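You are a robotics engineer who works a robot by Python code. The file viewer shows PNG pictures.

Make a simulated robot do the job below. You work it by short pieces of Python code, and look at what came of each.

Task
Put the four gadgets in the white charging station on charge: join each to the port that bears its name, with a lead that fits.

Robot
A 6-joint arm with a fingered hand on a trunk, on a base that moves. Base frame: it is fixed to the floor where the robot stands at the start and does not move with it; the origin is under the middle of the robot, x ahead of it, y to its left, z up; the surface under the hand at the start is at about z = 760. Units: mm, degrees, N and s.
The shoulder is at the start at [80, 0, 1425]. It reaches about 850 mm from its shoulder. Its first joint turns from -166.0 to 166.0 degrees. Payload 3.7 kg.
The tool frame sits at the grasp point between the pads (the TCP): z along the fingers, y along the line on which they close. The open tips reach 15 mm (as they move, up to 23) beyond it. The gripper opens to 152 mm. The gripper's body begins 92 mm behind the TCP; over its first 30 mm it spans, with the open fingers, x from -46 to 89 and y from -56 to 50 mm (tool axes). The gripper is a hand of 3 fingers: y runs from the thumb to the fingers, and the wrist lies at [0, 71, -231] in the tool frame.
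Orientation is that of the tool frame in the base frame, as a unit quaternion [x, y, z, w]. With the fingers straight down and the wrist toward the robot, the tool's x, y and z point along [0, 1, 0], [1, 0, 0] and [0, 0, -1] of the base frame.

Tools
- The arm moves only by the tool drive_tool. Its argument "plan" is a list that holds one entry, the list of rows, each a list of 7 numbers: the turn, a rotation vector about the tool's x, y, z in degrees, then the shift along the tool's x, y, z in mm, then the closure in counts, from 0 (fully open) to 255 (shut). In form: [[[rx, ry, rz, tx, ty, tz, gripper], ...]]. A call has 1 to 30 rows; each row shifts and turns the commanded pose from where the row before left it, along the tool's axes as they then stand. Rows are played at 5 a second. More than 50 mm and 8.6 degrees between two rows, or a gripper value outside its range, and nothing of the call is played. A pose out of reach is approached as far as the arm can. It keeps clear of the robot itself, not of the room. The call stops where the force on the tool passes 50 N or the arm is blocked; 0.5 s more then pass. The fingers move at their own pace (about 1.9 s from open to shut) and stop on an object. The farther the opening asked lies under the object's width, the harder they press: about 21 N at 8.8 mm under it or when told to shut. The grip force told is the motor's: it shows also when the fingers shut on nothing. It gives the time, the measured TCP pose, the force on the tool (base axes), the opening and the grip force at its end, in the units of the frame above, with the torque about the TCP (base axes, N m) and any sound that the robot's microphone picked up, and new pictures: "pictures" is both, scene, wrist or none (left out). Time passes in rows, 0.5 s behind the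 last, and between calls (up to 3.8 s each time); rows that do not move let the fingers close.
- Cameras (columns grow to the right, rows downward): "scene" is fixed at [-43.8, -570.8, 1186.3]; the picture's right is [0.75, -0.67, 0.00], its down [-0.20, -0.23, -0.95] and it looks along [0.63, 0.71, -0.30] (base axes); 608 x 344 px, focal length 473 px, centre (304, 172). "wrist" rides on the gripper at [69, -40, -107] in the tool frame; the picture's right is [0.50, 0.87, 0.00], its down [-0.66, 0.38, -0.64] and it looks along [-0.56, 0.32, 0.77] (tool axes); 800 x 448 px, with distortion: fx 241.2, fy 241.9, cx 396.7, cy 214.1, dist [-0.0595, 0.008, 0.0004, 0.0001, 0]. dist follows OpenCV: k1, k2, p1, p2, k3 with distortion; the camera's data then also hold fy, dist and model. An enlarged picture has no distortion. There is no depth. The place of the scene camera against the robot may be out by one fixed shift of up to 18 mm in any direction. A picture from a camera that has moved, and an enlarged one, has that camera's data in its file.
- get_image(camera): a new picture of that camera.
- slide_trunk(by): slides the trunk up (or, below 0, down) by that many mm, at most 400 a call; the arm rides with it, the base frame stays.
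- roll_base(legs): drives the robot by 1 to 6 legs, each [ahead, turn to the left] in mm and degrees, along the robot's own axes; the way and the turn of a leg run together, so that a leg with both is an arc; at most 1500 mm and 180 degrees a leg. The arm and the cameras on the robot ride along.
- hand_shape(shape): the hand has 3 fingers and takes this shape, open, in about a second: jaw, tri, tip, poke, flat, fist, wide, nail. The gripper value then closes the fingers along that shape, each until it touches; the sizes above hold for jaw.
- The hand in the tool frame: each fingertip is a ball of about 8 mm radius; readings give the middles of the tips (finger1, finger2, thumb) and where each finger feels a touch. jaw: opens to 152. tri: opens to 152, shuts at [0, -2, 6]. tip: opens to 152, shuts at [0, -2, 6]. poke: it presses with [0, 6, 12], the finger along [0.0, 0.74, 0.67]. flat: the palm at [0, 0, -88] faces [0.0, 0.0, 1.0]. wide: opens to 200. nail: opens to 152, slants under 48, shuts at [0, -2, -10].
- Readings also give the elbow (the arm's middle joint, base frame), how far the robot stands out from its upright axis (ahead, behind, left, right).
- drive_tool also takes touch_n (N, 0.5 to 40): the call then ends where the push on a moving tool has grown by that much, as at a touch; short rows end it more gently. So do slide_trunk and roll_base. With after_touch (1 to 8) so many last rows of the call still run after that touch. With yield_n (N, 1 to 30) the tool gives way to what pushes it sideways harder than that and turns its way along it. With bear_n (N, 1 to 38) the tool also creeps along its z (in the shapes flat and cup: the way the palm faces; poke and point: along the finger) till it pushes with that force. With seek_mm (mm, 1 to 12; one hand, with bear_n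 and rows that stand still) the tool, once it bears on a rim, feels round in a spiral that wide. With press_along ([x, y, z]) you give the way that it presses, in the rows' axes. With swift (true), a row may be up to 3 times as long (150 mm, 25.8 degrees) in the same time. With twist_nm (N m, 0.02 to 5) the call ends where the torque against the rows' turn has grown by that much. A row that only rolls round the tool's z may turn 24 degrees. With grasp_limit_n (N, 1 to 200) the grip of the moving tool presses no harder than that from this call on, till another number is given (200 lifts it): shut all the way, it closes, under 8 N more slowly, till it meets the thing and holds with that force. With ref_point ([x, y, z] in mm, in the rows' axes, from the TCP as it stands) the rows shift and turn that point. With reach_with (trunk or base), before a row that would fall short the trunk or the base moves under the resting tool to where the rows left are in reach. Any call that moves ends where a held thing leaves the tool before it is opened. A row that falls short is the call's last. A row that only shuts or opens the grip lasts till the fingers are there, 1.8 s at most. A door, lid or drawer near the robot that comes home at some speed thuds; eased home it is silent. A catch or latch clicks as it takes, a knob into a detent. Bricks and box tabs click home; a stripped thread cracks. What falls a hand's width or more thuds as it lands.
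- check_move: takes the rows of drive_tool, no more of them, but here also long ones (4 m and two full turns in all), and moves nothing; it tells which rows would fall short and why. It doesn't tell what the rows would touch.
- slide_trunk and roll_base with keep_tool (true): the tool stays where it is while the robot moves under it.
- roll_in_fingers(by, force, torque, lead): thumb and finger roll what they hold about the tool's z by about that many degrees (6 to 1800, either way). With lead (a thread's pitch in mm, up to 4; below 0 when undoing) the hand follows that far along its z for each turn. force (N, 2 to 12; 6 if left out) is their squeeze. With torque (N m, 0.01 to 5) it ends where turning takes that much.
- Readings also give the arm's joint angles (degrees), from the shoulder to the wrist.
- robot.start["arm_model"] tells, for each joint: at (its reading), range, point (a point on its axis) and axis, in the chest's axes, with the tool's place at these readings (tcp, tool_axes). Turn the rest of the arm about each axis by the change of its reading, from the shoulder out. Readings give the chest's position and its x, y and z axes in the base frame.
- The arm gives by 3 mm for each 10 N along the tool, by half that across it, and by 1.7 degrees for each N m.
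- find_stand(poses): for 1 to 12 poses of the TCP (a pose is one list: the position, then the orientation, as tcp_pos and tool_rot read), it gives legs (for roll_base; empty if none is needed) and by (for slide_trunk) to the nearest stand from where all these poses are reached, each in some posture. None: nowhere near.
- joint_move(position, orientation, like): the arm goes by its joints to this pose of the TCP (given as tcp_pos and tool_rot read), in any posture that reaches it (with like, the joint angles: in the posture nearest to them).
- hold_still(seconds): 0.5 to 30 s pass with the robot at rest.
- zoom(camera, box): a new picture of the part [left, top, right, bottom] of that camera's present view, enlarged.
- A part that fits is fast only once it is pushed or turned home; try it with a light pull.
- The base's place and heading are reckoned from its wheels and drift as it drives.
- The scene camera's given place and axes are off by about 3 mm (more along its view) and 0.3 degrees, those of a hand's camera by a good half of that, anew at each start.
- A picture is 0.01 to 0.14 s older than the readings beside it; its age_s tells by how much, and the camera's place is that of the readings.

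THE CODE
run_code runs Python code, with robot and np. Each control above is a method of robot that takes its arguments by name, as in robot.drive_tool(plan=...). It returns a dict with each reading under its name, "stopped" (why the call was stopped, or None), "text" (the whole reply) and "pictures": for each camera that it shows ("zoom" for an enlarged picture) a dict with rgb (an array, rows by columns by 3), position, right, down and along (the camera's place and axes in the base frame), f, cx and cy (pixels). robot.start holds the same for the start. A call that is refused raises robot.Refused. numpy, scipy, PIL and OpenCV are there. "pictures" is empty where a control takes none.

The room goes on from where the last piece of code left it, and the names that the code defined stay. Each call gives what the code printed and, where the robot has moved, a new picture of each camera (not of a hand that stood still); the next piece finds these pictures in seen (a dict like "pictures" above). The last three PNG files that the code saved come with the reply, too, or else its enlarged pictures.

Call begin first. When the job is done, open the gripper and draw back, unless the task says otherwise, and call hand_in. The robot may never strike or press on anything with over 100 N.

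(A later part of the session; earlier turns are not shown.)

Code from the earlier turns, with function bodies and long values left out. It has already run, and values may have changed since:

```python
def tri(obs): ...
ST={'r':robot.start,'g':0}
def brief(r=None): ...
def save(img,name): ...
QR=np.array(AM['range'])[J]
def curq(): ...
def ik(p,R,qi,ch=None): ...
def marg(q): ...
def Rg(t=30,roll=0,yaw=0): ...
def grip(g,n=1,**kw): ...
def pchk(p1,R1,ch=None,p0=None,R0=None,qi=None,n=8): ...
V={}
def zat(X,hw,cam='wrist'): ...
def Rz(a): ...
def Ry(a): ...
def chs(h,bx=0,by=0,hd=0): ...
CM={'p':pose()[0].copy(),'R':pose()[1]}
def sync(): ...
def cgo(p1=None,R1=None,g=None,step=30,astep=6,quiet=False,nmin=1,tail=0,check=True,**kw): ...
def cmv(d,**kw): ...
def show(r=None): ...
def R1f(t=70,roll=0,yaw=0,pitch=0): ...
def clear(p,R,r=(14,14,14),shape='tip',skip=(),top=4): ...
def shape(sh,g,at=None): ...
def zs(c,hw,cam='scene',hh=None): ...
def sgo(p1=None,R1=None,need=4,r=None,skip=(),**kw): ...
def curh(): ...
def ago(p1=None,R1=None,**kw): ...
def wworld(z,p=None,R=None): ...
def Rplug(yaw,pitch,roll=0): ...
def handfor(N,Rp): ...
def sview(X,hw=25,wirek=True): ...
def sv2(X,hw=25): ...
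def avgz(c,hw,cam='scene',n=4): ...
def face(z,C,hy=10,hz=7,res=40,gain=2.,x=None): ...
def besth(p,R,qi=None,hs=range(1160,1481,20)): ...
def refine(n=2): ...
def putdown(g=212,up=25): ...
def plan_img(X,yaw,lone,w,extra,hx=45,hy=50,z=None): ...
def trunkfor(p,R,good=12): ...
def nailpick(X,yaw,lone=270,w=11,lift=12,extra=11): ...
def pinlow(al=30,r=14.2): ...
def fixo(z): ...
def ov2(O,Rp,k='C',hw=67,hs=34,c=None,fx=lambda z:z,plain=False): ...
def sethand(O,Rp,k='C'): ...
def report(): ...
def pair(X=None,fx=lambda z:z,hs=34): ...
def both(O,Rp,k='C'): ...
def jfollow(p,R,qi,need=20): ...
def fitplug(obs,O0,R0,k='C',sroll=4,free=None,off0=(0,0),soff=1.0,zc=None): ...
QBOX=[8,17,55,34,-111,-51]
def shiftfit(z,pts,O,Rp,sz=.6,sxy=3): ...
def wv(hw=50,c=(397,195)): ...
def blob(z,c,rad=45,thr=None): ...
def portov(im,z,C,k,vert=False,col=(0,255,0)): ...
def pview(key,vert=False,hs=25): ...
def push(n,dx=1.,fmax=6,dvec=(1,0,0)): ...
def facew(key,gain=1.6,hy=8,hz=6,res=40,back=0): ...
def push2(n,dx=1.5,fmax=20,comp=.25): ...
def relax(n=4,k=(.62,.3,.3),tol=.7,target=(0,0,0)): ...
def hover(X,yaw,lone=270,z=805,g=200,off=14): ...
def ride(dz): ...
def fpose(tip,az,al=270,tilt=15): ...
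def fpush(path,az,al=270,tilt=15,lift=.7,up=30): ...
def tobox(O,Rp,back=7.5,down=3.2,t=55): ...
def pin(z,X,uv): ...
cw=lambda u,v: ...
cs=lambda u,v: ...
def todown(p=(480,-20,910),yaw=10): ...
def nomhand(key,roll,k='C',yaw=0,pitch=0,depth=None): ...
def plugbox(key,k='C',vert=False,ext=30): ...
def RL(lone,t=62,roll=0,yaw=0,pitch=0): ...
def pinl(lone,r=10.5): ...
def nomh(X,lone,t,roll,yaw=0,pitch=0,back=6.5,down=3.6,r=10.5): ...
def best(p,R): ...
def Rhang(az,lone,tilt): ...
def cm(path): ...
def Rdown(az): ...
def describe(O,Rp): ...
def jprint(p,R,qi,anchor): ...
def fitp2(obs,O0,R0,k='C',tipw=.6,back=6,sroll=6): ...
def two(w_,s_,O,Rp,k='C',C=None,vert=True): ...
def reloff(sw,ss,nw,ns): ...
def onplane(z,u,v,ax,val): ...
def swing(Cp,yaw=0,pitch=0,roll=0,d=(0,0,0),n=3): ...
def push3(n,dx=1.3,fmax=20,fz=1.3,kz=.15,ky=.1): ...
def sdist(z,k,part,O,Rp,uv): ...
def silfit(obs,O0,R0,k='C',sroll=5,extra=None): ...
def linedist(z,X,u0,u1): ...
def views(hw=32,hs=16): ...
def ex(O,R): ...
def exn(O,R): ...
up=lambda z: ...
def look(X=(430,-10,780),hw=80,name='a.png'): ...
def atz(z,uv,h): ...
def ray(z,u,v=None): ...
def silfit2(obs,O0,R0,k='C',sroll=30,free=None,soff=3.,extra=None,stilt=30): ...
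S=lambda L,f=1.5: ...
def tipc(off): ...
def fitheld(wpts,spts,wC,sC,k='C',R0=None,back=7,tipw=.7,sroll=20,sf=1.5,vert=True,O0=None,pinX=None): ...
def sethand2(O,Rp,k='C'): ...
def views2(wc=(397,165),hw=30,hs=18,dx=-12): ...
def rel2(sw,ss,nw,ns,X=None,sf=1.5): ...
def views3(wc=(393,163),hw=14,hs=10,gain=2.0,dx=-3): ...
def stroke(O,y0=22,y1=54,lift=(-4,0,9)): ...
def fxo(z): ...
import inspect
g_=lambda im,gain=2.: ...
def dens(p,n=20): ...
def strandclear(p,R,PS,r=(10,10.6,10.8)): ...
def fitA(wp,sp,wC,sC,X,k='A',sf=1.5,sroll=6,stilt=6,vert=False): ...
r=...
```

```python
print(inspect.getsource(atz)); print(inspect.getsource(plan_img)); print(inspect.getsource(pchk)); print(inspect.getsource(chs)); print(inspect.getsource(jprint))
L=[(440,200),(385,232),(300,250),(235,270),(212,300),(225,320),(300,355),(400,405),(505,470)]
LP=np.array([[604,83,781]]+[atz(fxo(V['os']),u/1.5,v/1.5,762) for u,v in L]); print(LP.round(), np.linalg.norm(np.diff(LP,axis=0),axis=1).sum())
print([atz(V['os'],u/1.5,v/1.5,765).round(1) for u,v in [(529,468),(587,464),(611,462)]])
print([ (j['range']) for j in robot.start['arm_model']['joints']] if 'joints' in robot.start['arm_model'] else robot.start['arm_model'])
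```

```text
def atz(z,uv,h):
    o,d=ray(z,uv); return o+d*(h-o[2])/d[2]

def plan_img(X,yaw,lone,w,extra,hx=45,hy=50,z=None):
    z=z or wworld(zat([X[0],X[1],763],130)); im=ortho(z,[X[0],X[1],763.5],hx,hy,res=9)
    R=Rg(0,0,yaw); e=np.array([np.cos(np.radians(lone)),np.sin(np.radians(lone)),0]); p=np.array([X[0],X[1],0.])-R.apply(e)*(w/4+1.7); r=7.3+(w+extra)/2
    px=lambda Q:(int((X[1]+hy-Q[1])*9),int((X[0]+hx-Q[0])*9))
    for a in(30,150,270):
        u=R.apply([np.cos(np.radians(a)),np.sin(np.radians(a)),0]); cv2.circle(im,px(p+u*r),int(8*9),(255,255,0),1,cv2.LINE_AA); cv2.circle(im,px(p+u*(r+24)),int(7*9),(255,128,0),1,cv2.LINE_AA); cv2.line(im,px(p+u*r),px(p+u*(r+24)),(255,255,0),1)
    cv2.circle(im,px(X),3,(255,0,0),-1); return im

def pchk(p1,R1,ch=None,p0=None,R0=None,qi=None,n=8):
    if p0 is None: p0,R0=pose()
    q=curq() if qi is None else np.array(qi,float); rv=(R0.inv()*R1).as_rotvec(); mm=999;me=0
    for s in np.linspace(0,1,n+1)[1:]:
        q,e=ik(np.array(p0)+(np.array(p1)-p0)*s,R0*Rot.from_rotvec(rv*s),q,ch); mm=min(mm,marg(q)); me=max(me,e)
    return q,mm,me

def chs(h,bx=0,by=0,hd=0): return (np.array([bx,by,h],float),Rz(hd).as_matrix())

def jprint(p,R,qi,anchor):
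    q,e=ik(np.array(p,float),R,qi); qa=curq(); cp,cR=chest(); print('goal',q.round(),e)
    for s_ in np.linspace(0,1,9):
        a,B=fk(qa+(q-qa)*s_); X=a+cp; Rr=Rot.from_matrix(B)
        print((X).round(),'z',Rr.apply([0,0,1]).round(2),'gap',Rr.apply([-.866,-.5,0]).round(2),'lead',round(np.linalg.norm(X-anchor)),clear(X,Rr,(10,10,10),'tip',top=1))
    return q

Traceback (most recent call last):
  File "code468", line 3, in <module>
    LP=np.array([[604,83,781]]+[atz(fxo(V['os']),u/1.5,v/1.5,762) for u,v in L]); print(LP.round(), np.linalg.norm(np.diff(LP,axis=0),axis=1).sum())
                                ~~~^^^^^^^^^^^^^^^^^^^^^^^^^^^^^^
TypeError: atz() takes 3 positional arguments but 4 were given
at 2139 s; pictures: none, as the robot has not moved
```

```python
L=[(440,200),(385,232),(300,250),(235,270),(212,300),(225,320),(300,355),(400,405),(505,470)]
LP=np.array([[604,83,781]]+[atz(V['os'],(u/1.5,v/1.5),762) for u,v in L]); print(LP.round(), np.linalg.norm(np.diff(LP,axis=0),axis=1).sum())
print([atz(V['os'],(u/1.5,v/1.5),765).round(1) for u,v in [(529,468),(587,464),(611,462)]])
print(QR, curq(), curh(), QBOX)
# reachability map: fingers down at several places for yaw sweep
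def sweep(p,h,y0,q0,dy):
    q=np.array(q0,float); out=[]
    for k in range(0,40):
        y=y0+dy*k; q,e=ik(p,Rg(0,0,y),q,chs(h))
        if e>.5 or marg(q)<3: break
        out.append((y,q.round()))
    return out
for p in [(415,-120,758),(345,-30,800),(400,165,780)]:
  for h in (1300,1400,1470):
    q,e=ik(p,Rg(0,0,10),[0,15,80,-40,-95,-105],chs(h))
    a=sweep(p,h,10,q,10); b=sweep(p,h,10,q,-10)
    print(p,h,round(e,1),a[-1] if a else None,b[-1] if b else None)
```

```text
[[ 604.   83.  781.]
 [ 552.   93.  762.]
 [ 509.   84.  762.]
 [ 468.   97.  762.]
 [ 433.  101.  762.]
 [ 408.   84.  762.]
 [ 402.   66.  762.]
 [ 408.   19.  762.]
 [ 414.  -40.  762.]
 [ 413. -103.  762.]] 396.69731585096247
[array([ 417.6, -111. ,  765. ]), array([ 435.9, -124. ,  765. ]), array([ 443.6, -129.2,  765. ])]
[[-164.  164.]
 [ -66.  124.]
 [   2.  147.]
 [-164.  164.]
 [-115.   55.]
 [-172.  172.]] [  2.6  -3.7  99.5  36.9 -73.8  38.4] 1411.5 [8, 17, 55, 34, -111, -51]
(415, -120, 758) 1300 0.0 (60, array([  17.,   -2.,  106.,   -9.,  -65., -166.])) (-30, array([   9.,   13.,   87.,  -40., -111.,  -81.]))
(415, -120, 758) 1400 0.0 (60, array([  17.,   -1.,   83.,  -12.,  -44., -161.])) (-280, array([ 22.,  -1.,  83.,  11., -44., 162.]))
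(415, -120, 758) 1470 0.0 (60, array([  17.,    5.,   59.,  -19.,  -26., -153.])) (-20, array([  8.,  25.,  27., -43., -68., -56.]))
(345, -30, 800) 1300 0.0 (70, array([   2.,  -15.,  128.,  -12.,  -75., -162.])) (10, array([  -9.,   -5.,  119.,  -42., -107., -107.]))
(345, -30, 800) 1400 0.0 (70, array([   2.,  -17.,  107.,  -15.,  -53., -157.])) (-20, array([  -7.,   -1.,   93.,  -37., -108.,  -70.]))
(345, -30, 800) 1470 0.0 (70, array([   2.,  -14.,   89.,  -19.,  -39., -151.])) (-70, array([   1.,    9.,   64.,  -14., -111.,  -22.]))
(400, 165, 780) 1300 14.1 None None
(400, 165, 780) 1400 0.0 (110, array([ -29.,   -1.,   88.,   -8.,  -48., -168.])) (-20, array([ -34.,   23.,   55.,  -24., -110.,  -38.]))
(400, 165, 780) 1470 0.0 (110, array([ -29.,    3.,   67.,  -11.,  -31., -163.])) (0, array([-36.,  35.,  13., -32., -77., -38.]))
at 2139 s; pictures: none, as the robot has not moved
```

```python
ago([520,30,890],R1f(45,0,0)); shape('nail',200); ride(50)
jfollow([440,-10,925],Rg(0,0,10),[0,15,80,-40,-95,-105]); brief(ST['r'])
X=np.array([426.7,-117.5]); 
ago([X[0]+10,X[1],880],Rg(0,0,25)); hover(X,25,150,z=815); brief(ST['r'])
save(plan_img(X,25,150,9,17),'a.png')
```

```text
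jpath [ -10.   10.   94.  -41. -100.  -99.] (((89.3, 'grey', 'f20'), 264, [538.0, 37.0, 944.0]), 260, 915.0)
q [ -10.     9.5   94.1  -41.  -100.6  -98.9] miss [0.7 1.  1.2] []
t 2150.9 stop: None | p [440.7  -9.  926.2] | F [0.0, -0.2, -0.1] T [0.03, -0.03, 0.01] | w 33.0 gf 0.0 | q [-10.0, 9.5, 0.0, 94.1, -41.0, -100.6, -98.9]
    {'mean force': [0.18, 0.05, -0.13], 'fingertips': [[21.3, 12.2, -10.2], [-21.6, 12.1, -10.0], [-0.3, -25.8, -10.0]], "joints allow a turn about the tool's z of": [20.0, -70.0]}
refine [-1.9  -0.57 -1.47] [ 0.25 -0.06 -0.18]
t 2154.4 stop: None | p [ 416.6 -129.5  814.5] | F [0.2, -0.3, 0.2] T [0.03, -0.04, -0.01] | w 33.0 gf 0.1 | q [12.3, 4.6, 0.0, 75.8, -36.3, -59.3, -113.9]
    {'fingertips': [[21.3, 12.2, -10.2], [-21.6, 12.1, -10.0], [-0.3, -25.8, -10.0]], "joints allow a turn about the tool's z of": [310.0, -40.0]}
at 2154 s; pictures: scene, wrist, a.png
```

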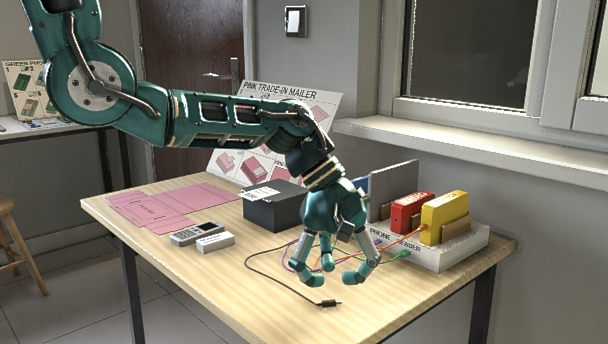

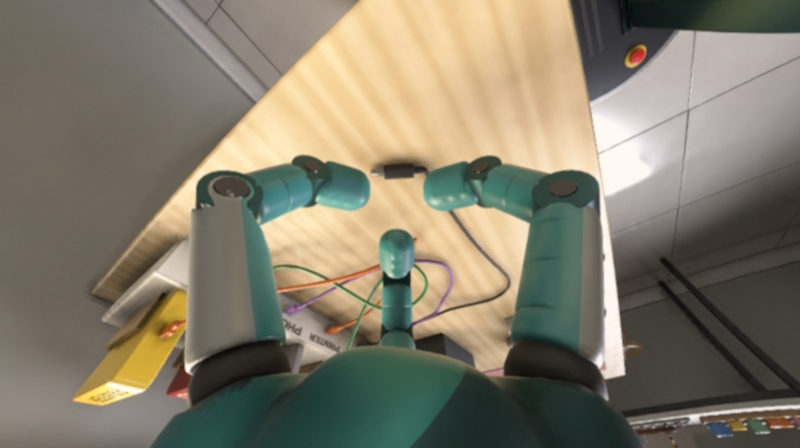

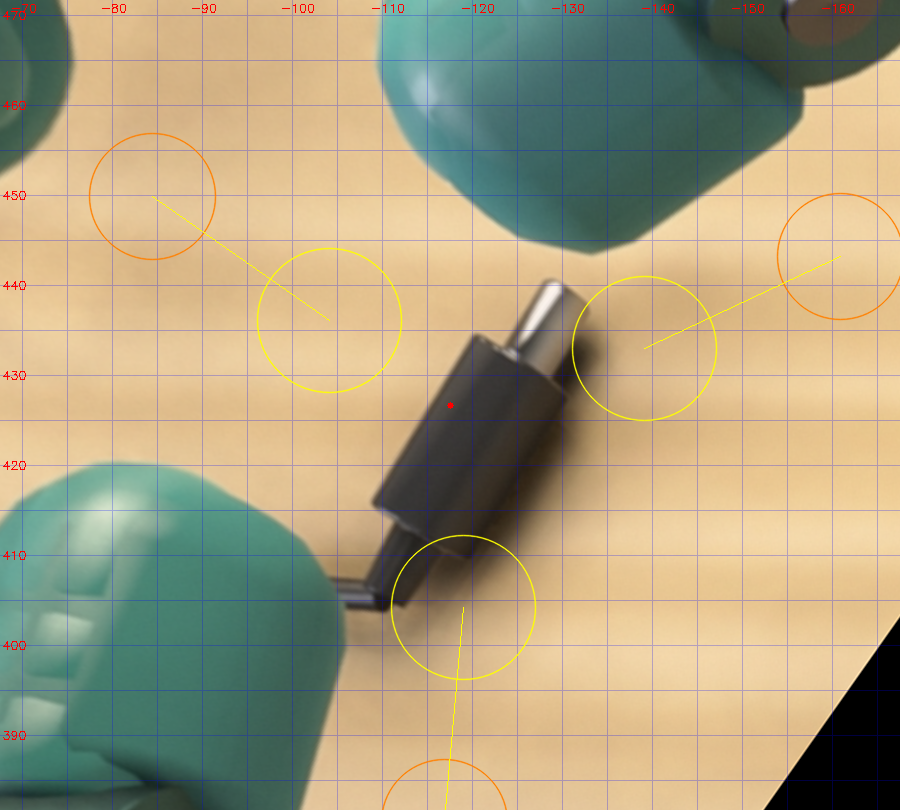

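```python
X=np.array([421.5,-120.5]); save(plan_img(X,29,150,9,17),'a.png')
ok=nailpick(X,29,150,9,lift=8,extra=17); print(ok,curh()); brief(ST['r'])
```

```text
z [420.1, -123.2, 758.1] F [-0.1, 0.5, 1.5] w 26.9 gf 0.0 tips [[18.6, 10.8, -10.1], [-18.4, 11.1, -9.8], [-0.5, -21.5, -10.6]] touch [[19.4, 10.9, -1.2], None, None] stopped in row 19: the force on the tool changed by as much as was asked; the commanded pose now lies on the row's line, as far along as the tool got
z [420.2, -123.2, 758.1] F [-0.29, 0.07, 2.71] w 26.1 gf 0.0 tips [[18.6, 10.8, -10.1], [-17.5, 9.8, -9.5], [-0.5, -21.5, -10.6]] touch [[18.5, 11.7, -1.7], [-17.7, 9.9, -2.1], [0.3, -20.3, -2.5]] 
z [419.5, -123.7, 758.1] F [-0.25, 0.31, 3.17] w 13.0 gf 4.9 tips [[12.8, 6.4, -11.2], [-12.5, 7.8, -8.9], [-0.2, -13.8, -10.9]] touch [[5.0, 9.2, -7.7], [-9.0, 6.7, -8.1], [-3.5, -9.4, -7.7]] 
z [419.0, -122.5, 766.3] F [-0.23, 0.16, 0.65] w 12.4 gf 4.7 tips [[11.1, 6.5, -10.5], [-12.5, 7.8, -8.9], [-0.2, -13.8, -10.9]] touch [[5.7, 8.6, -7.4], [-8.0, 4.5, -9.2], [-4.3, -8.5, -9.5]] 
True 1459.6
t 2162.8 stop: None | p [ 419.  -122.5  766.3] | F [0.9, -0.4, 0.5] T [0.0, -0.02, 0.02] | w 12.4 gf 4.7 | q [11.1, 7.9, 0.0, 60.4, -41.3, -48.1, -107.8]
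    {'mean force': [-0.23, 0.16, 0.65], 'fingertips': [[11.1, 6.5, -10.5], [-12.5, 7.8, -8.9], [-0.2, -13.8, -10.9]], 'touch': [[5.7, 8.6, -7.4], [-8.0, 4.5, -9.2], [-4.3, -8.5, -9.5]], "joints allow a turn about the tool's z of": [70.0, -30.0]}
at 2163 s; pictures: scene, wrist, a.png, pick.png
```

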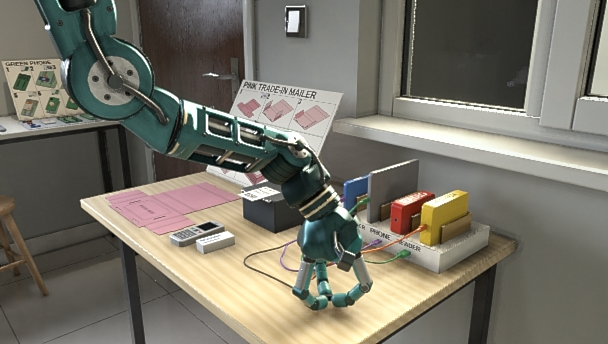

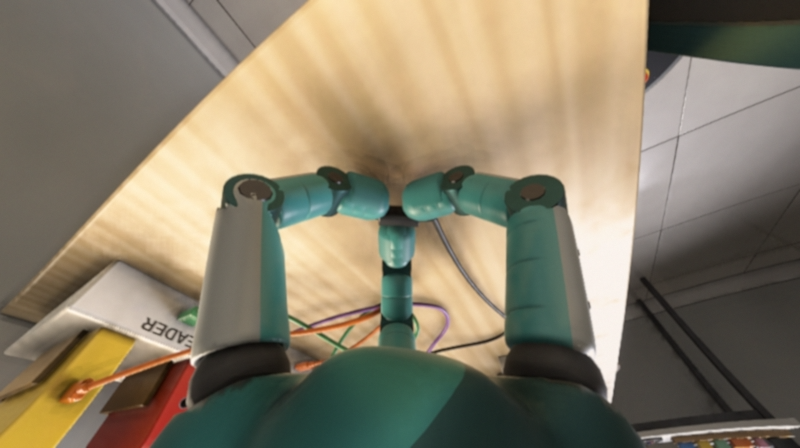

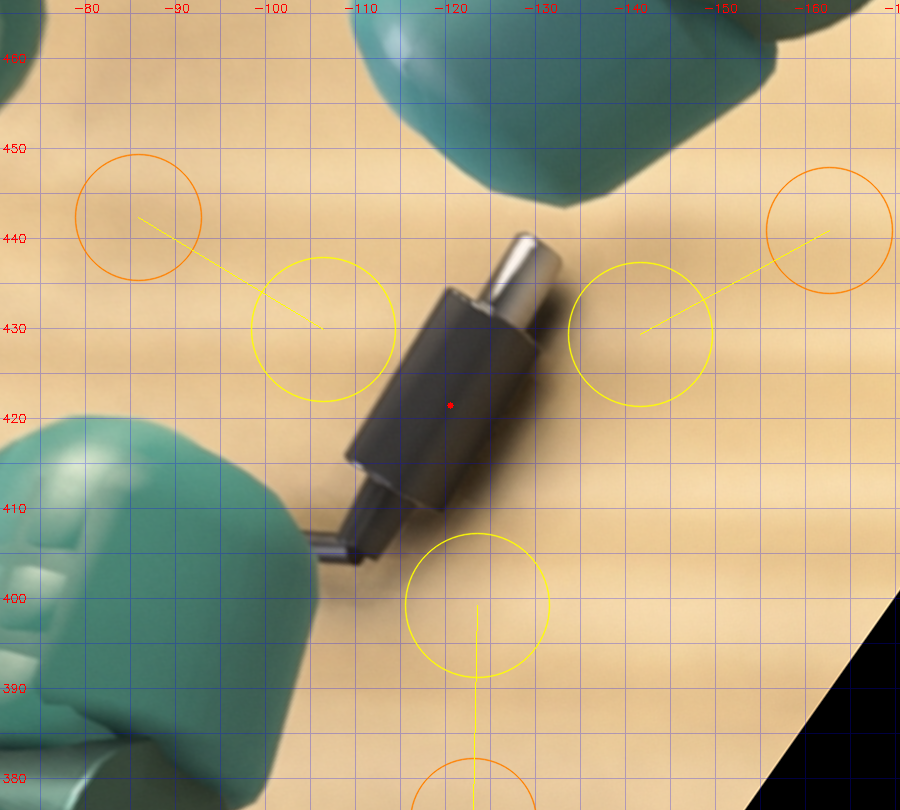

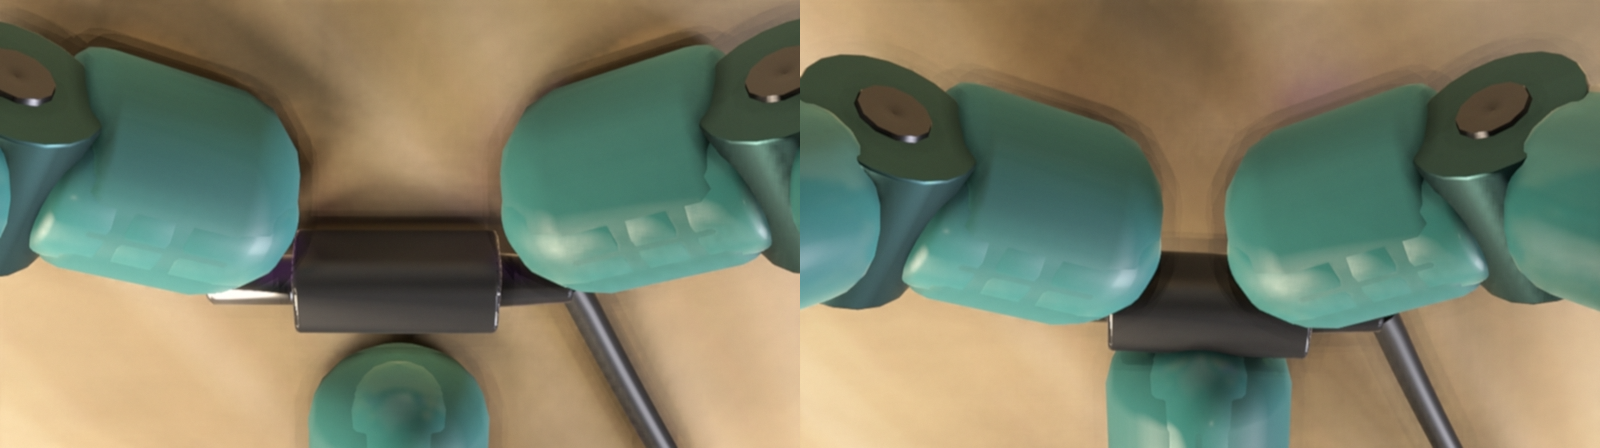

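```python
def WP(x,y,z,yaw,tilt=0): return np.array([x,y,z],float), Ry(-tilt)*Rg(0,0,yaw)
print(WP(0,0,0,0,20)[1].apply([0,0,1]))
def evalpath(W,h):
    q,e=ik(CM['p'],CM['R'],curq(),chs(h)); p0,R0=CM['p'],CM['R']; out=[]
    for p,R in W:
        q,mm,me=pchk(p,R,chs(h),p0,R0,q); out.append((round(min(mm,q[2]-16),0),round(me,1))); p0,R0=p,R
    return out,q.round()
W=[WP(400,-120,785,15),WP(365,-100,795,-30,5),WP(335,-60,800,-80,12),WP(325,-10,805,-125,10),WP(335,50,805,-170,3),WP(370,110,805,-200),WP(400,165,800,-215),WP(400,170,778,-215)]
for h in (1350,1380,1410,1440,1460,1478): print(h,*evalpath(W,h))
```

```text
[ 0.34  0.   -0.94]
1350 [(np.float64(33.0), np.float64(0.0)), (np.float64(5.0), np.float64(0.0)), (np.float64(0.0), np.float64(52.5)), (np.float64(0.0), np.float64(67.2)), (np.float64(0.0), np.float64(48.6)), (np.float64(11.0), np.float64(0.0)), (np.float64(28.0), np.float64(0.0)), (np.float64(28.0), np.float64(0.0))] [-22.   0.  97.  23. -64. 143.]
1380 [(np.float64(39.0), np.float64(0.0)), (np.float64(10.0), np.float64(0.0)), (np.float64(0.0), np.float64(31.0)), (np.float64(0.0), np.float64(45.4)), (np.float64(0.0), np.float64(28.7)), (np.float64(16.0), np.float64(0.0)), (np.float64(31.0), np.float64(0.0)), (np.float64(31.0), np.float64(0.0))] [-22.   1.  90.  24. -58. 140.]
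1410 [(np.float64(44.0), np.float64(0.0)), (np.float64(16.0), np.float64(0.0)), (np.float64(0.0), np.float64(8.6)), (np.float64(0.0), np.float64(22.6)), (np.float64(0.0), np.float64(7.9)), (np.float64(21.0), np.float64(0.0)), (np.float64(34.0), np.float64(0.0)), (np.float64(34.0), np.float64(0.0))] [-22.   2.  83.  26. -52. 137.]
1440 [(np.float64(49.0), np.float64(0.0)), (np.float64(21.0), np.float64(0.0)), (np.float64(4.0), np.float64(0.0)), (np.float64(0.0), np.float64(0.0)), (np.float64(4.0), np.float64(0.0)), (np.float64(26.0), np.float64(0.0)), (np.float64(38.0), np.float64(0.0)), (np.float64(38.0), np.float64(0.0))] [-22.   3.  74.  29. -46. 132.]
1460 [(np.float64(53.0), np.float64(0.0)), (np.float64(25.0), np.float64(0.0)), (np.float64(9.0), np.float64(0.0)), (np.float64(5.0), np.float64(0.0)), (np.float64(8.0), np.float64(0.0)), (np.float64(29.0), np.float64(0.0)), (np.float64(41.0), np.float64(0.0)), (np.float64(41.0), np.float64(0.0))] [-22.   5.  67.  32. -42. 128.]
1478 [(np.float64(46.0), np.float64(0.0)), (np.float64(29.0), np.float64(0.0)), (np.float64(13.0), np.float64(0.0)), (np.float64(9.0), np.float64(0.0)), (np.float64(12.0), np.float64(0.0)), (np.float64(32.0), np.float64(0.0)), (np.float64(44.0), np.float64(0.0)), (np.float64(44.0), np.float64(0.0))] [-22.   7.  60.  35. -37. 124.]
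at 2163 s; pictures: none, as the robot has not moved
```

```python
r=cgo([410,-124,774],step=5,quiet=True); ride(1475-curh()); show()
W=[WP(390,-120,792,15),WP(362,-100,795,-30,5),WP(335,-60,800,-80,12)]
for p,R in W:
    r=sgo(p,R,step=10,astep=4); show()
    if r['stopped'] or r['grip_width']<8: break
look((420,0,780),120)
```

```text
z [411.0, -123.7, 788.1] F [-0.9, -0.5, -0.1] w 12.3 gf 4.6 tips [[11.1, 6.5, -10.5], [-12.5, 7.8, -8.9], [-0.2, -13.8, -10.9]] touch [[4.5, 8.4, -6.8], [-8.0, 4.8, -8.7], [-3.8, -9.1, -9.6]] 
z [390.6, -118.7, 793.0] F [0.1, -1.0, 0.0] w 12.3 gf 5.1 tips [[11.1, 6.5, -10.5], [-12.5, 7.8, -8.9], [-0.2, -13.8, -10.9]] touch [[5.4, 8.4, -7.5], [-8.0, 4.6, -7.9], [-4.3, -9.5, -9.0]] 
z [362.4, -98.5, 798.0] F [0.2, 0.3, 0.0] w 12.3 gf 5.1 tips [[11.1, 6.5, -10.5], [-12.5, 7.8, -8.9], [-0.2, -13.8, -10.9]] touch [[3.5, 9.1, -8.1], [-7.7, 5.5, -9.2], [-3.7, -9.3, -8.9]] 
z [333.3, -58.6, 800.6] F [0.3, -0.2, 0.5] w 12.3 gf 4.8 tips [[11.1, 6.5, -10.5], [-12.5, 7.8, -8.9], [-0.2, -13.8, -10.9]] touch [[4.4, 9.4, -7.1], [-8.2, 4.8, -9.0], [-4.6, -8.5, -8.8]]
at 2172 s; pictures: scene, wrist, a.png
```

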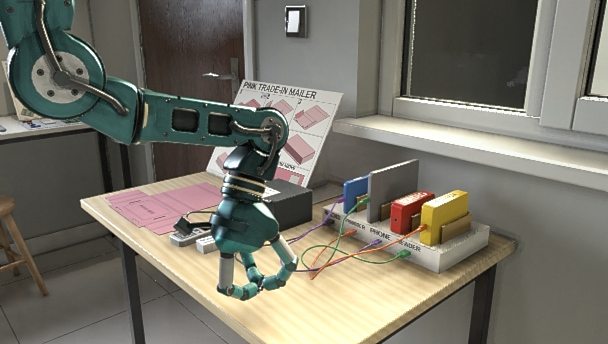

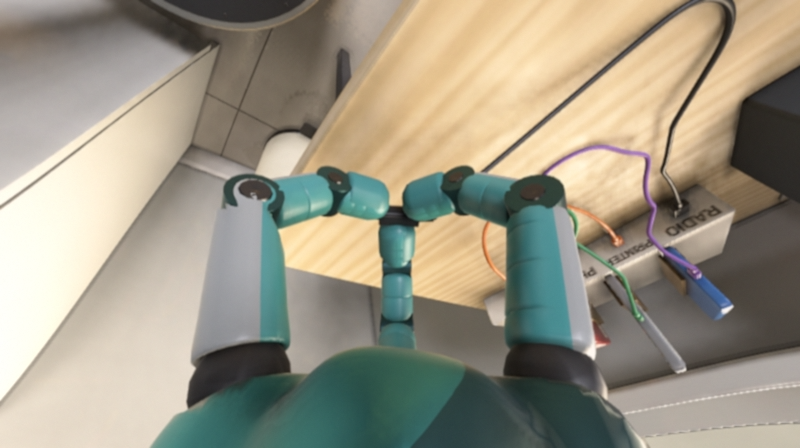

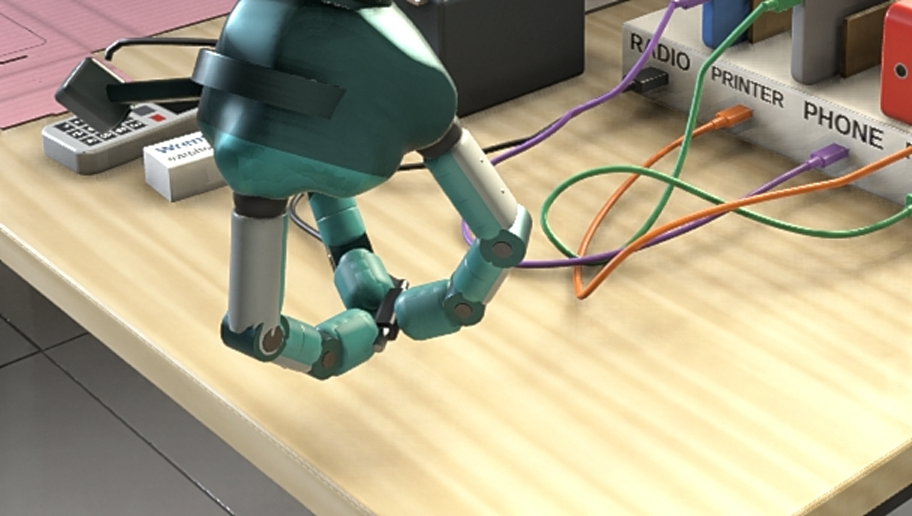

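```python
W=[WP(315,-55,792,-115,11),WP(312,-20,790,-150,7),WP(322,20,788,-175,3)]
for p,R in W:
    r=sgo(p,R,step=10,astep=4); show()
    if r['stopped'] or r['grip_width']<8: break
look((400,40,780),120)
```

```text
z [314.2, -53.1, 792.4] F [0.8, 0.0, 0.9] w 12.3 gf 4.6 tips [[11.1, 6.5, -10.5], [-12.5, 7.8, -8.9], [-0.2, -13.8, -10.9]] touch [[4.6, 8.1, -6.7], [-7.9, 5.4, -8.9], [-4.1, -9.3, -8.5]] 
z [311.3, -18.4, 791.0] F [0.9, 0.5, -0.2] w 12.3 gf 4.4 tips [[11.1, 6.5, -10.5], [-12.5, 7.8, -8.9], [-0.2, -13.8, -10.9]] touch [[4.4, 8.8, -6.5], [-7.9, 4.2, -9.5], [-4.2, -9.1, -9.3]] 
z [323.2, 20.4, 790.5] F [0.5, 1.2, -1.1] w 12.3 gf 5.3 tips [[11.1, 6.5, -10.5], [-12.5, 7.8, -8.9], [-0.2, -13.8, -10.9]] touch [[4.0, 8.6, -7.0], [-8.1, 5.5, -9.3], [-4.2, -7.6, -8.9]]
at 2178 s; pictures: scene, wrist, a.png
```

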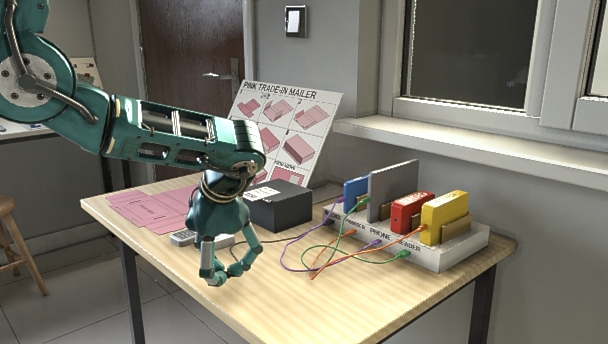

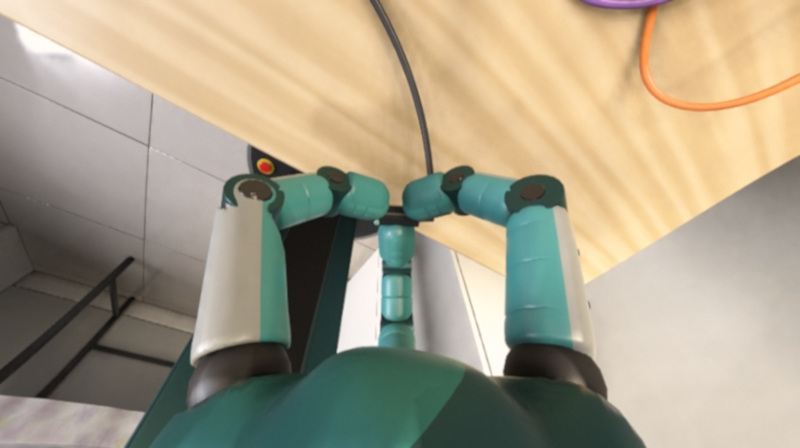

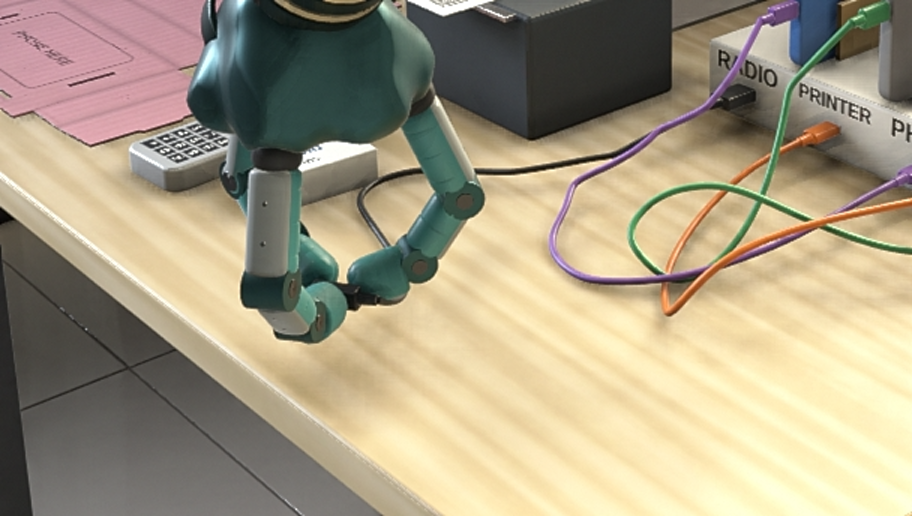

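```python
for tl in (0,10,20):
    W=[WP(345,30,850,-185,tl*.5),WP(395,70,915,-200,tl),WP(425,125,930,-210,tl),WP(420,190,890,-215,tl*.6),WP(402,185,830,-215),WP(400,170,790,-215)]
    print(tl,*evalpath(W,curh()))
z=wworld(zat([380,80,765],200)); 
L=[(640,150),(560,167),(480,172),(400,175),(362,195),(368,225),(388,248)]
print(np.array([atz(V['os'],(u/1.5,v/1.5),762) for u,v in L]).round())
```

```text
0 [(np.float64(25.0), np.float64(0.0)), (np.float64(26.0), np.float64(0.0)), (np.float64(31.0), np.float64(0.0)), (np.float64(28.0), np.float64(0.0)), (np.float64(29.0), np.float64(0.0)), (np.float64(35.0), np.float64(0.0))] [-22.   5.  67.  32. -41. 128.]
10 [(np.float64(29.0), np.float64(0.0)), (np.float64(30.0), np.float64(0.0)), (np.float64(40.0), np.float64(0.0)), (np.float64(29.0), np.float64(0.0)), (np.float64(30.0), np.float64(0.0)), (np.float64(35.0), np.float64(0.0))] [-22.   5.  67.  32. -41. 128.]
20 [(np.float64(30.0), np.float64(0.0)), (np.float64(34.0), np.float64(0.0)), (np.float64(38.0), np.float64(0.0)), (np.float64(30.0), np.float64(0.0)), (np.float64(30.0), np.float64(0.0)), (np.float64(35.0), np.float64(0.0))] [-22.   5.  67.  32. -41. 128.]
[[567.  98. 762.]
 [521. 112. 762.]
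 [486. 136. 762.]
 [452. 162. 762.]
 [423. 156. 762.]
 [407. 125. 762.]
 [401.  98. 762.]]
at 2178 s; pictures: 2852_zoom.png
```

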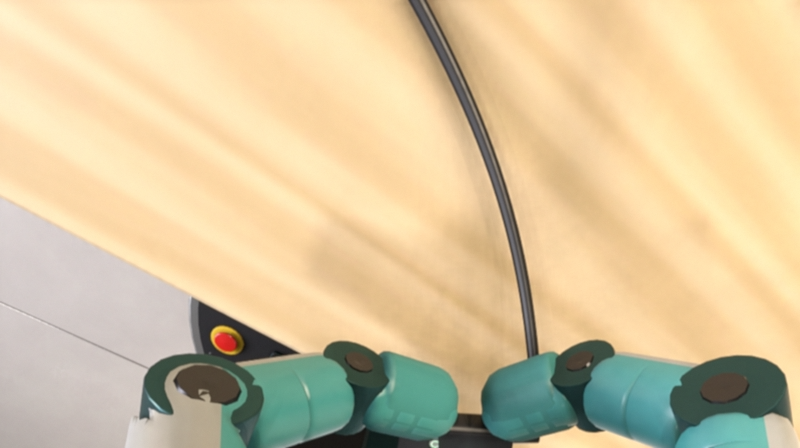

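```python
W=[WP(328,5,850,-180,5),WP(375,50,915,-195,10)]
for p,R in W:
    r=sgo(p,R,step=10,astep=4); show()
    if r['stopped'] or r['grip_width']<8: break
look((440,80,830),120)
```

```text
z [327.6, 5.6, 851.8] F [-0.5, 1.0, -0.1] w 12.3 gf 4.9 tips [[11.1, 6.5, -10.5], [-12.5, 7.8, -8.9], [-0.2, -13.8, -10.9]] touch [[3.6, 8.8, -6.9], [-7.9, 4.8, -8.5], [-3.7, -7.4, -9.6]] 
z [374.1, 53.5, 916.8] F [-0.3, 0.3, -0.4] w 12.3 gf 5.9 tips [[11.1, 6.5, -10.5], [-12.5, 7.8, -8.9], [-0.2, -13.8, -10.9]] touch [[3.5, 8.8, -7.8], [-8.2, 4.5, -9.4], [-2.9, -7.6, -9.0]]
at 2182 s; pictures: scene, wrist, a.png
```

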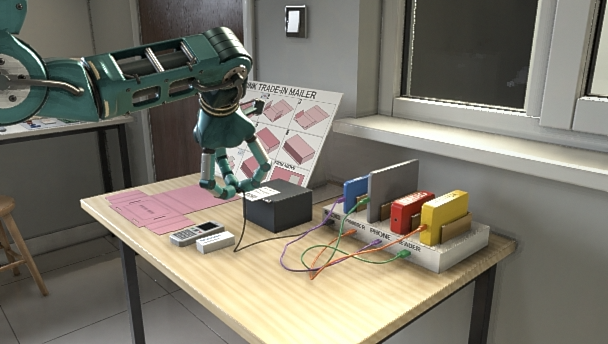

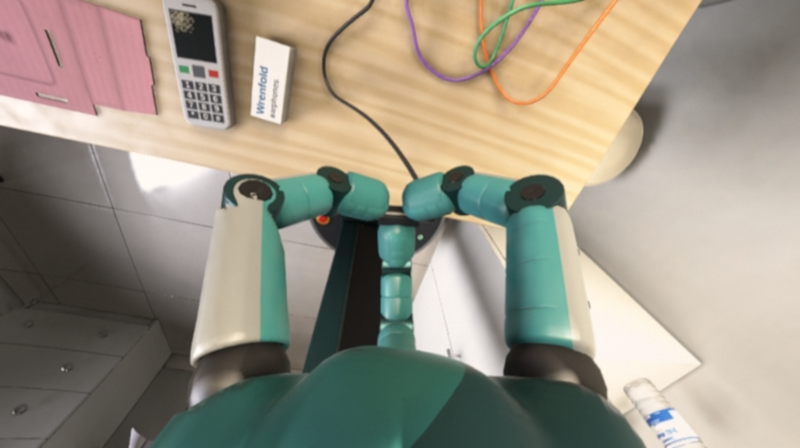

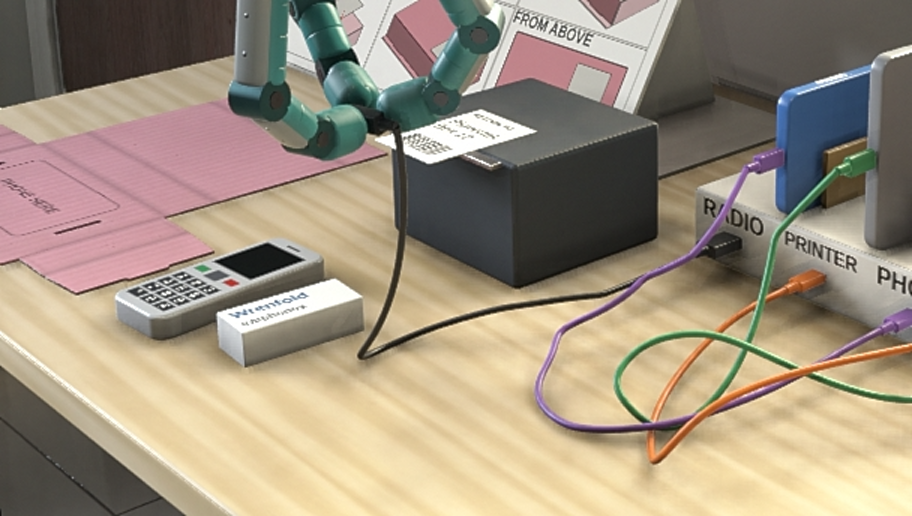

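```python
W=[WP(420,-20,960,-200,18)]
print(evalpath(W,curh()))
for p,R in W:
    r=sgo(p,R,step=10,astep=4); show()
look((440,60,850),120,'b.png')
W=[WP(425,60,940,-210,15),WP(420,150,915,-215,10)]
for p,R in W:
    r=sgo(p,R,step=10,astep=4); show()
    if r['stopped'] or r['grip_width']<8: break
look((440,80,830),120)
```

```text
([(np.float64(26.0), np.float64(0.0))], array([ 19.,  -6., 112.,  46., -89.,  91.]))
z [420.4, -21.8, 961.6] F [0.4, -0.1, -0.4] w 12.7 gf 5.3 tips [[11.1, 6.5, -10.5], [-12.5, 7.8, -8.9], [-0.2, -13.8, -10.9]] touch [[3.6, 8.9, -7.0], [-8.1, 5.1, -8.6], [-4.2, -7.4, -9.8]] 
z [424.8, 58.8, 942.2] F [1.2, -0.2, -0.1] w 12.7 gf 5.1 tips [[11.1, 6.5, -10.5], [-12.5, 7.8, -8.9], [-0.2, -13.8, -10.9]] touch [[4.0, 9.5, -7.2], [-7.4, 5.6, -9.2], [-3.9, -8.4, -9.0]] 
z [419.6, 149.4, 918.0] F [-0.2, 0.8, 0.1] w 12.1 gf 5.0 tips [[11.1, 6.5, -10.5], [-12.9, 7.3, -9.6], [0.1, -13.5, -9.8]] touch [[4.4, 7.7, -6.0], [-8.7, 4.5, -9.2], [-4.5, -8.1, -8.4]]
at 2189 s; pictures: scene, wrist, b.png, a.png
```

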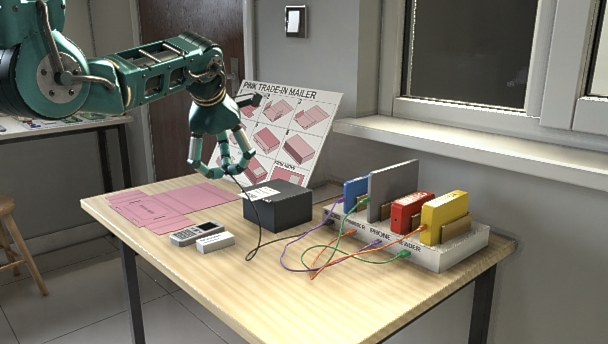

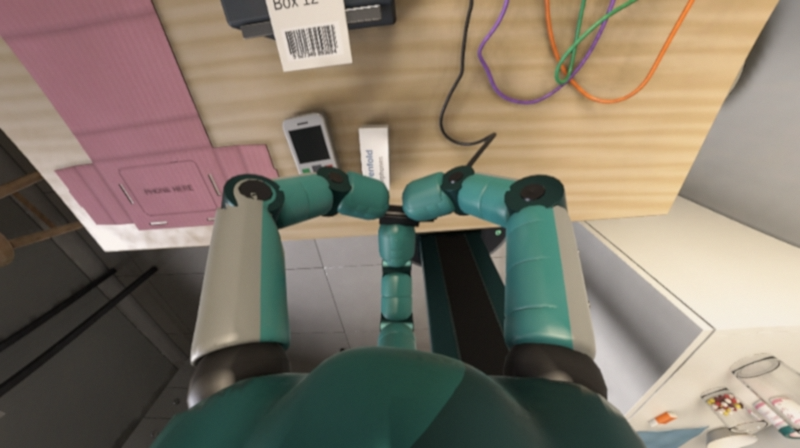

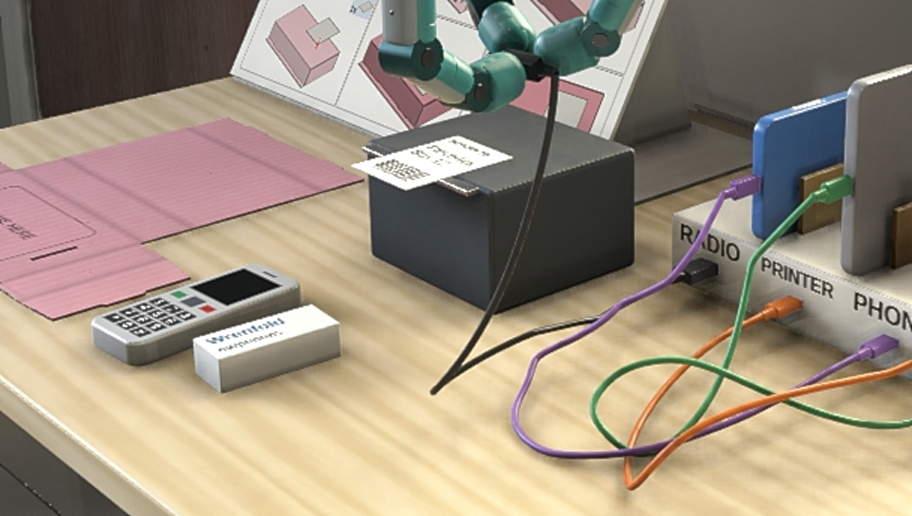

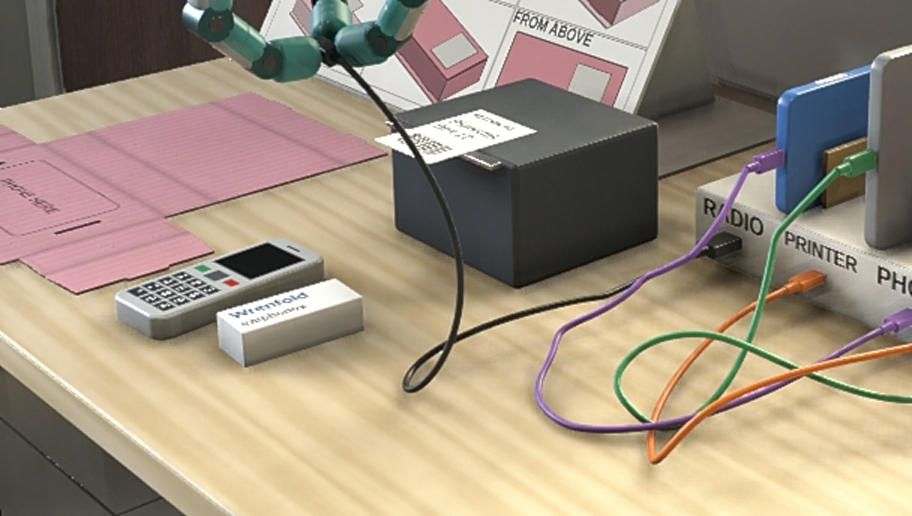

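```python
W=[WP(408,200,875,-215,5),WP(402,200,835,-215,0)]
for p,R in W:
    r=sgo(p,R,step=10,astep=4); show()
    if r['stopped'] or r['grip_width']<8: break
look((430,90,800),110)
```

```text
z [408.5, 201.2, 878.0] F [0.5, 0.5, 0.4] w 12.1 gf 5.0 tips [[11.1, 6.5, -10.5], [-12.9, 7.3, -9.6], [0.1, -13.5, -9.8]] touch [[4.1, 8.4, -5.6], [-7.8, 5.2, -9.2], [-4.4, -8.2, -9.0]] 
z [401.6, 200.8, 836.2] F [-0.1, -0.2, -0.2] w 12.1 gf 4.9 tips [[11.1, 6.5, -10.5], [-12.9, 7.3, -9.6], [0.1, -13.5, -9.8]] touch [[3.6, 8.3, -6.5], [-8.6, 5.5, -9.1], [-4.1, -7.5, -8.5]]
at 2193 s; pictures: scene, wrist, a.png
```

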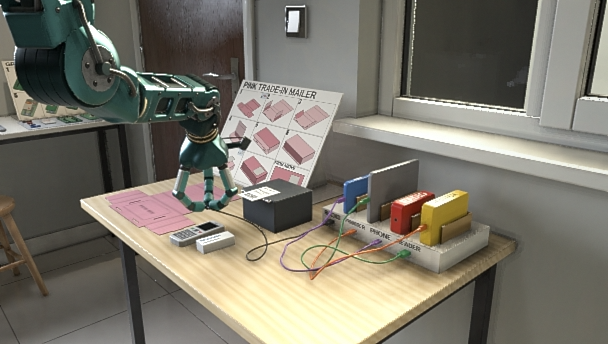

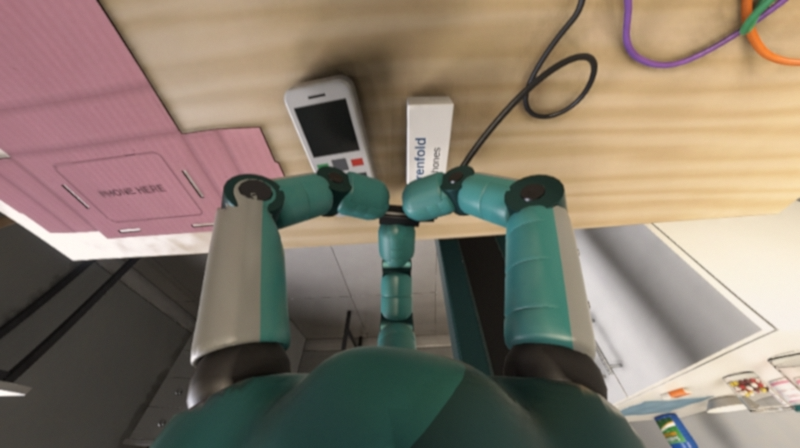

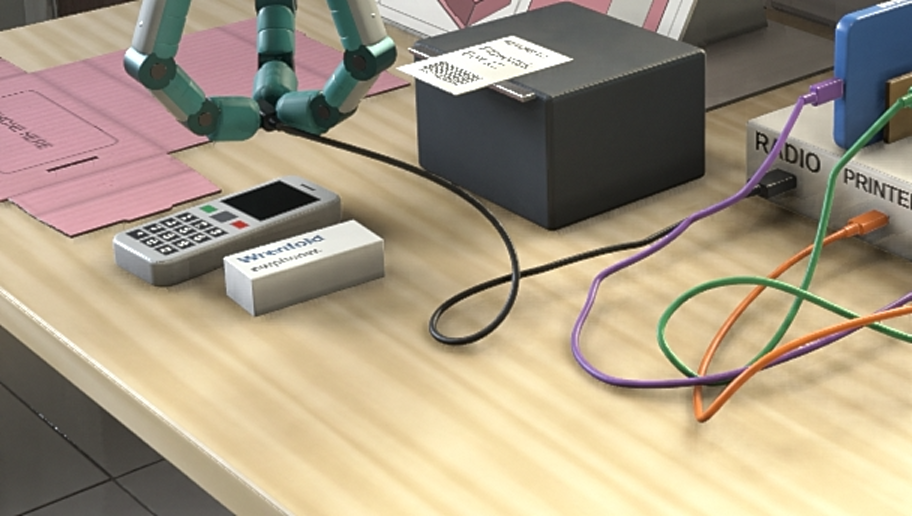

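```python
Rh=Rg(0,0,-215); e150=np.array([np.cos(np.radians(150)),np.sin(np.radians(150)),0])
ctr=np.array([398.,158.,0])+Rz(85).apply([11,0,0])
pb=ctr-Rh.apply(e150*4.0); pb[2]=790; print(pb)
r=sgo(pb+[-6,8,8],Rh,step=8,need=3); r=sgo(pb,Rh,step=5,need=3,tail=2); refine(1); show()
V['w']=wworld(zs([400,215],70,'wrist')); save(g_(V['w']['rgb'],1.6),'b.png')
look((410,130,790),60)
```

```text
[402.94 168.61 790.  ]
refine [0.59 0.66 1.2 ] [ 0.22 -0.43 -0.53]
z [403.4, 170.5, 790.4] F [0.5, 0.1, 0.2] w 12.1 gf 5.2 tips [[11.1, 5.4, -10.5], [-12.9, 7.3, -9.6], [0.1, -13.5, -9.8]] touch [[3.9, 8.8, -6.8], [-8.2, 5.3, -9.0], [-3.6, -8.1, -9.4]]
at 2197 s; pictures: scene, wrist, b.png, a.png
```

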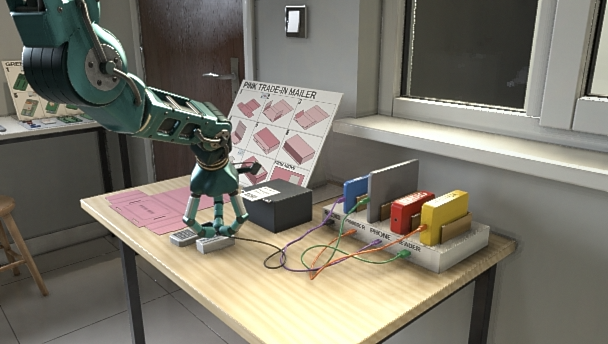

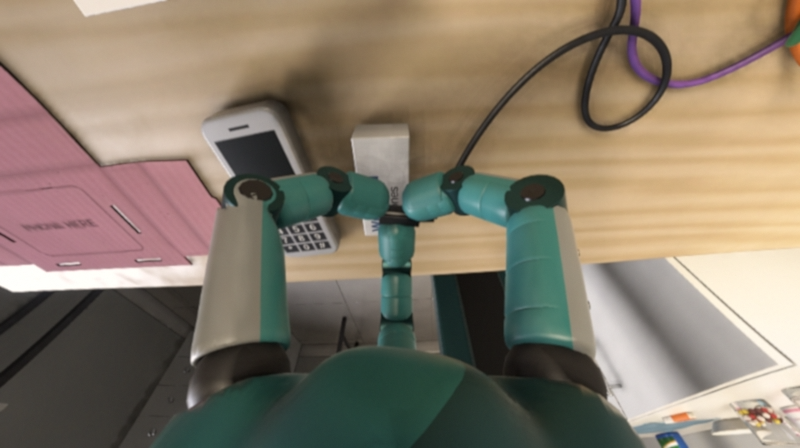

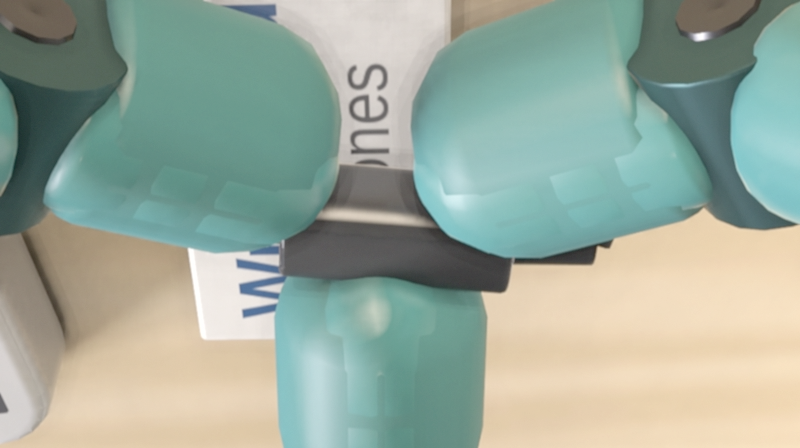

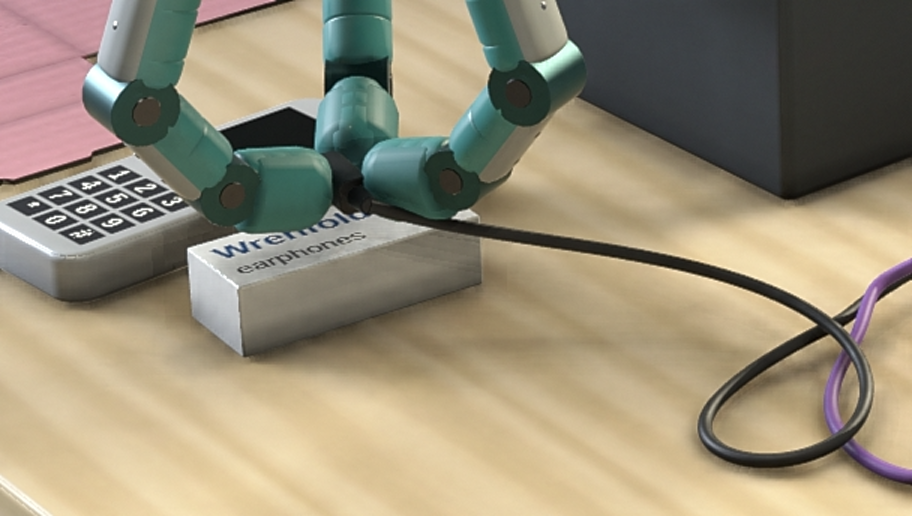

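```python
zw=wworld(zs([560,110],130,'wrist')); 
# lead direction from both views
zs_=fxo(V['os'])
sp=np.array([(380,210),(440,222),(500,235),(600,250),(700,268),(780,297),(840,335),(865,380)])/1.5
wp=np.array([(452,178),(470,148),(490,118),(520,85),(555,53),(600,34),(640,30),(660,45),(668,70)],float)
wraw=wworld(seen['wrist']); wd=dens(wp)
for u in sp:
    c=sorted((tri([(zs_,*u),(wraw,*v)])[1].sum(),i) for i,v in enumerate(wd)); X_,res=tri([(zs_,*u),(wraw,*wd[c[0][1]])]); print(X_.round(0),res.round(1))
for xo in (400,425):
  for hd in (85,95,105,115,125,135):
    out=[]
    for t in (45,55):
        pq,Rq=tobox(np.array([xo,158+(xo-400)*-.087,785.3]),Rplug(hd,0),8,t=t)
        b=max((round(min(marg(q),q[2]-16) if e<.5 else -e),h) for h in (1350,1380,1410,1440,1470) for q,e in [ik(pq,Rq,QBOX,chs(h))])
        out.append(b)
    print(xo,hd,out)
```

```text
[407. 145. 793.] [10. 10.]
[413. 141. 791.] [2.3 2.3]
[423. 134. 788.] [0.2 0.2]
[444. 119. 782.] [0.2 0.2]
[461. 100. 778.] [0.1 0.1]
[470.  79. 775.] [0.2 0.2]
[463.  46. 778.] [0. 0.]
[466.  39. 768.] [0. 0.]
400 85 [(20, 1440), (15, 1410)]
400 95 [(11, 1410), (7, 1380)]
400 105 [(13, 1410), (9, 1380)]
400 115 [(8, 1380), (7, 1350)]
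400 125 [(2, 1350), (-10, 1350)]
400 135 [(7, 1350), (-22, 1350)]
425 85 [(14, 1410), (10, 1410)]
425 95 [(12, 1410), (13, 1380)]
425 105 [(11, 1380), (8, 1350)]
425 115 [(4, 1350), (-11, 1350)]
425 125 [(-3, 1350), (-25, 1350)]
425 135 [(-13, 1350), (-37, 1350)]
at 2197 s; pictures: 2874_zoom.png
```

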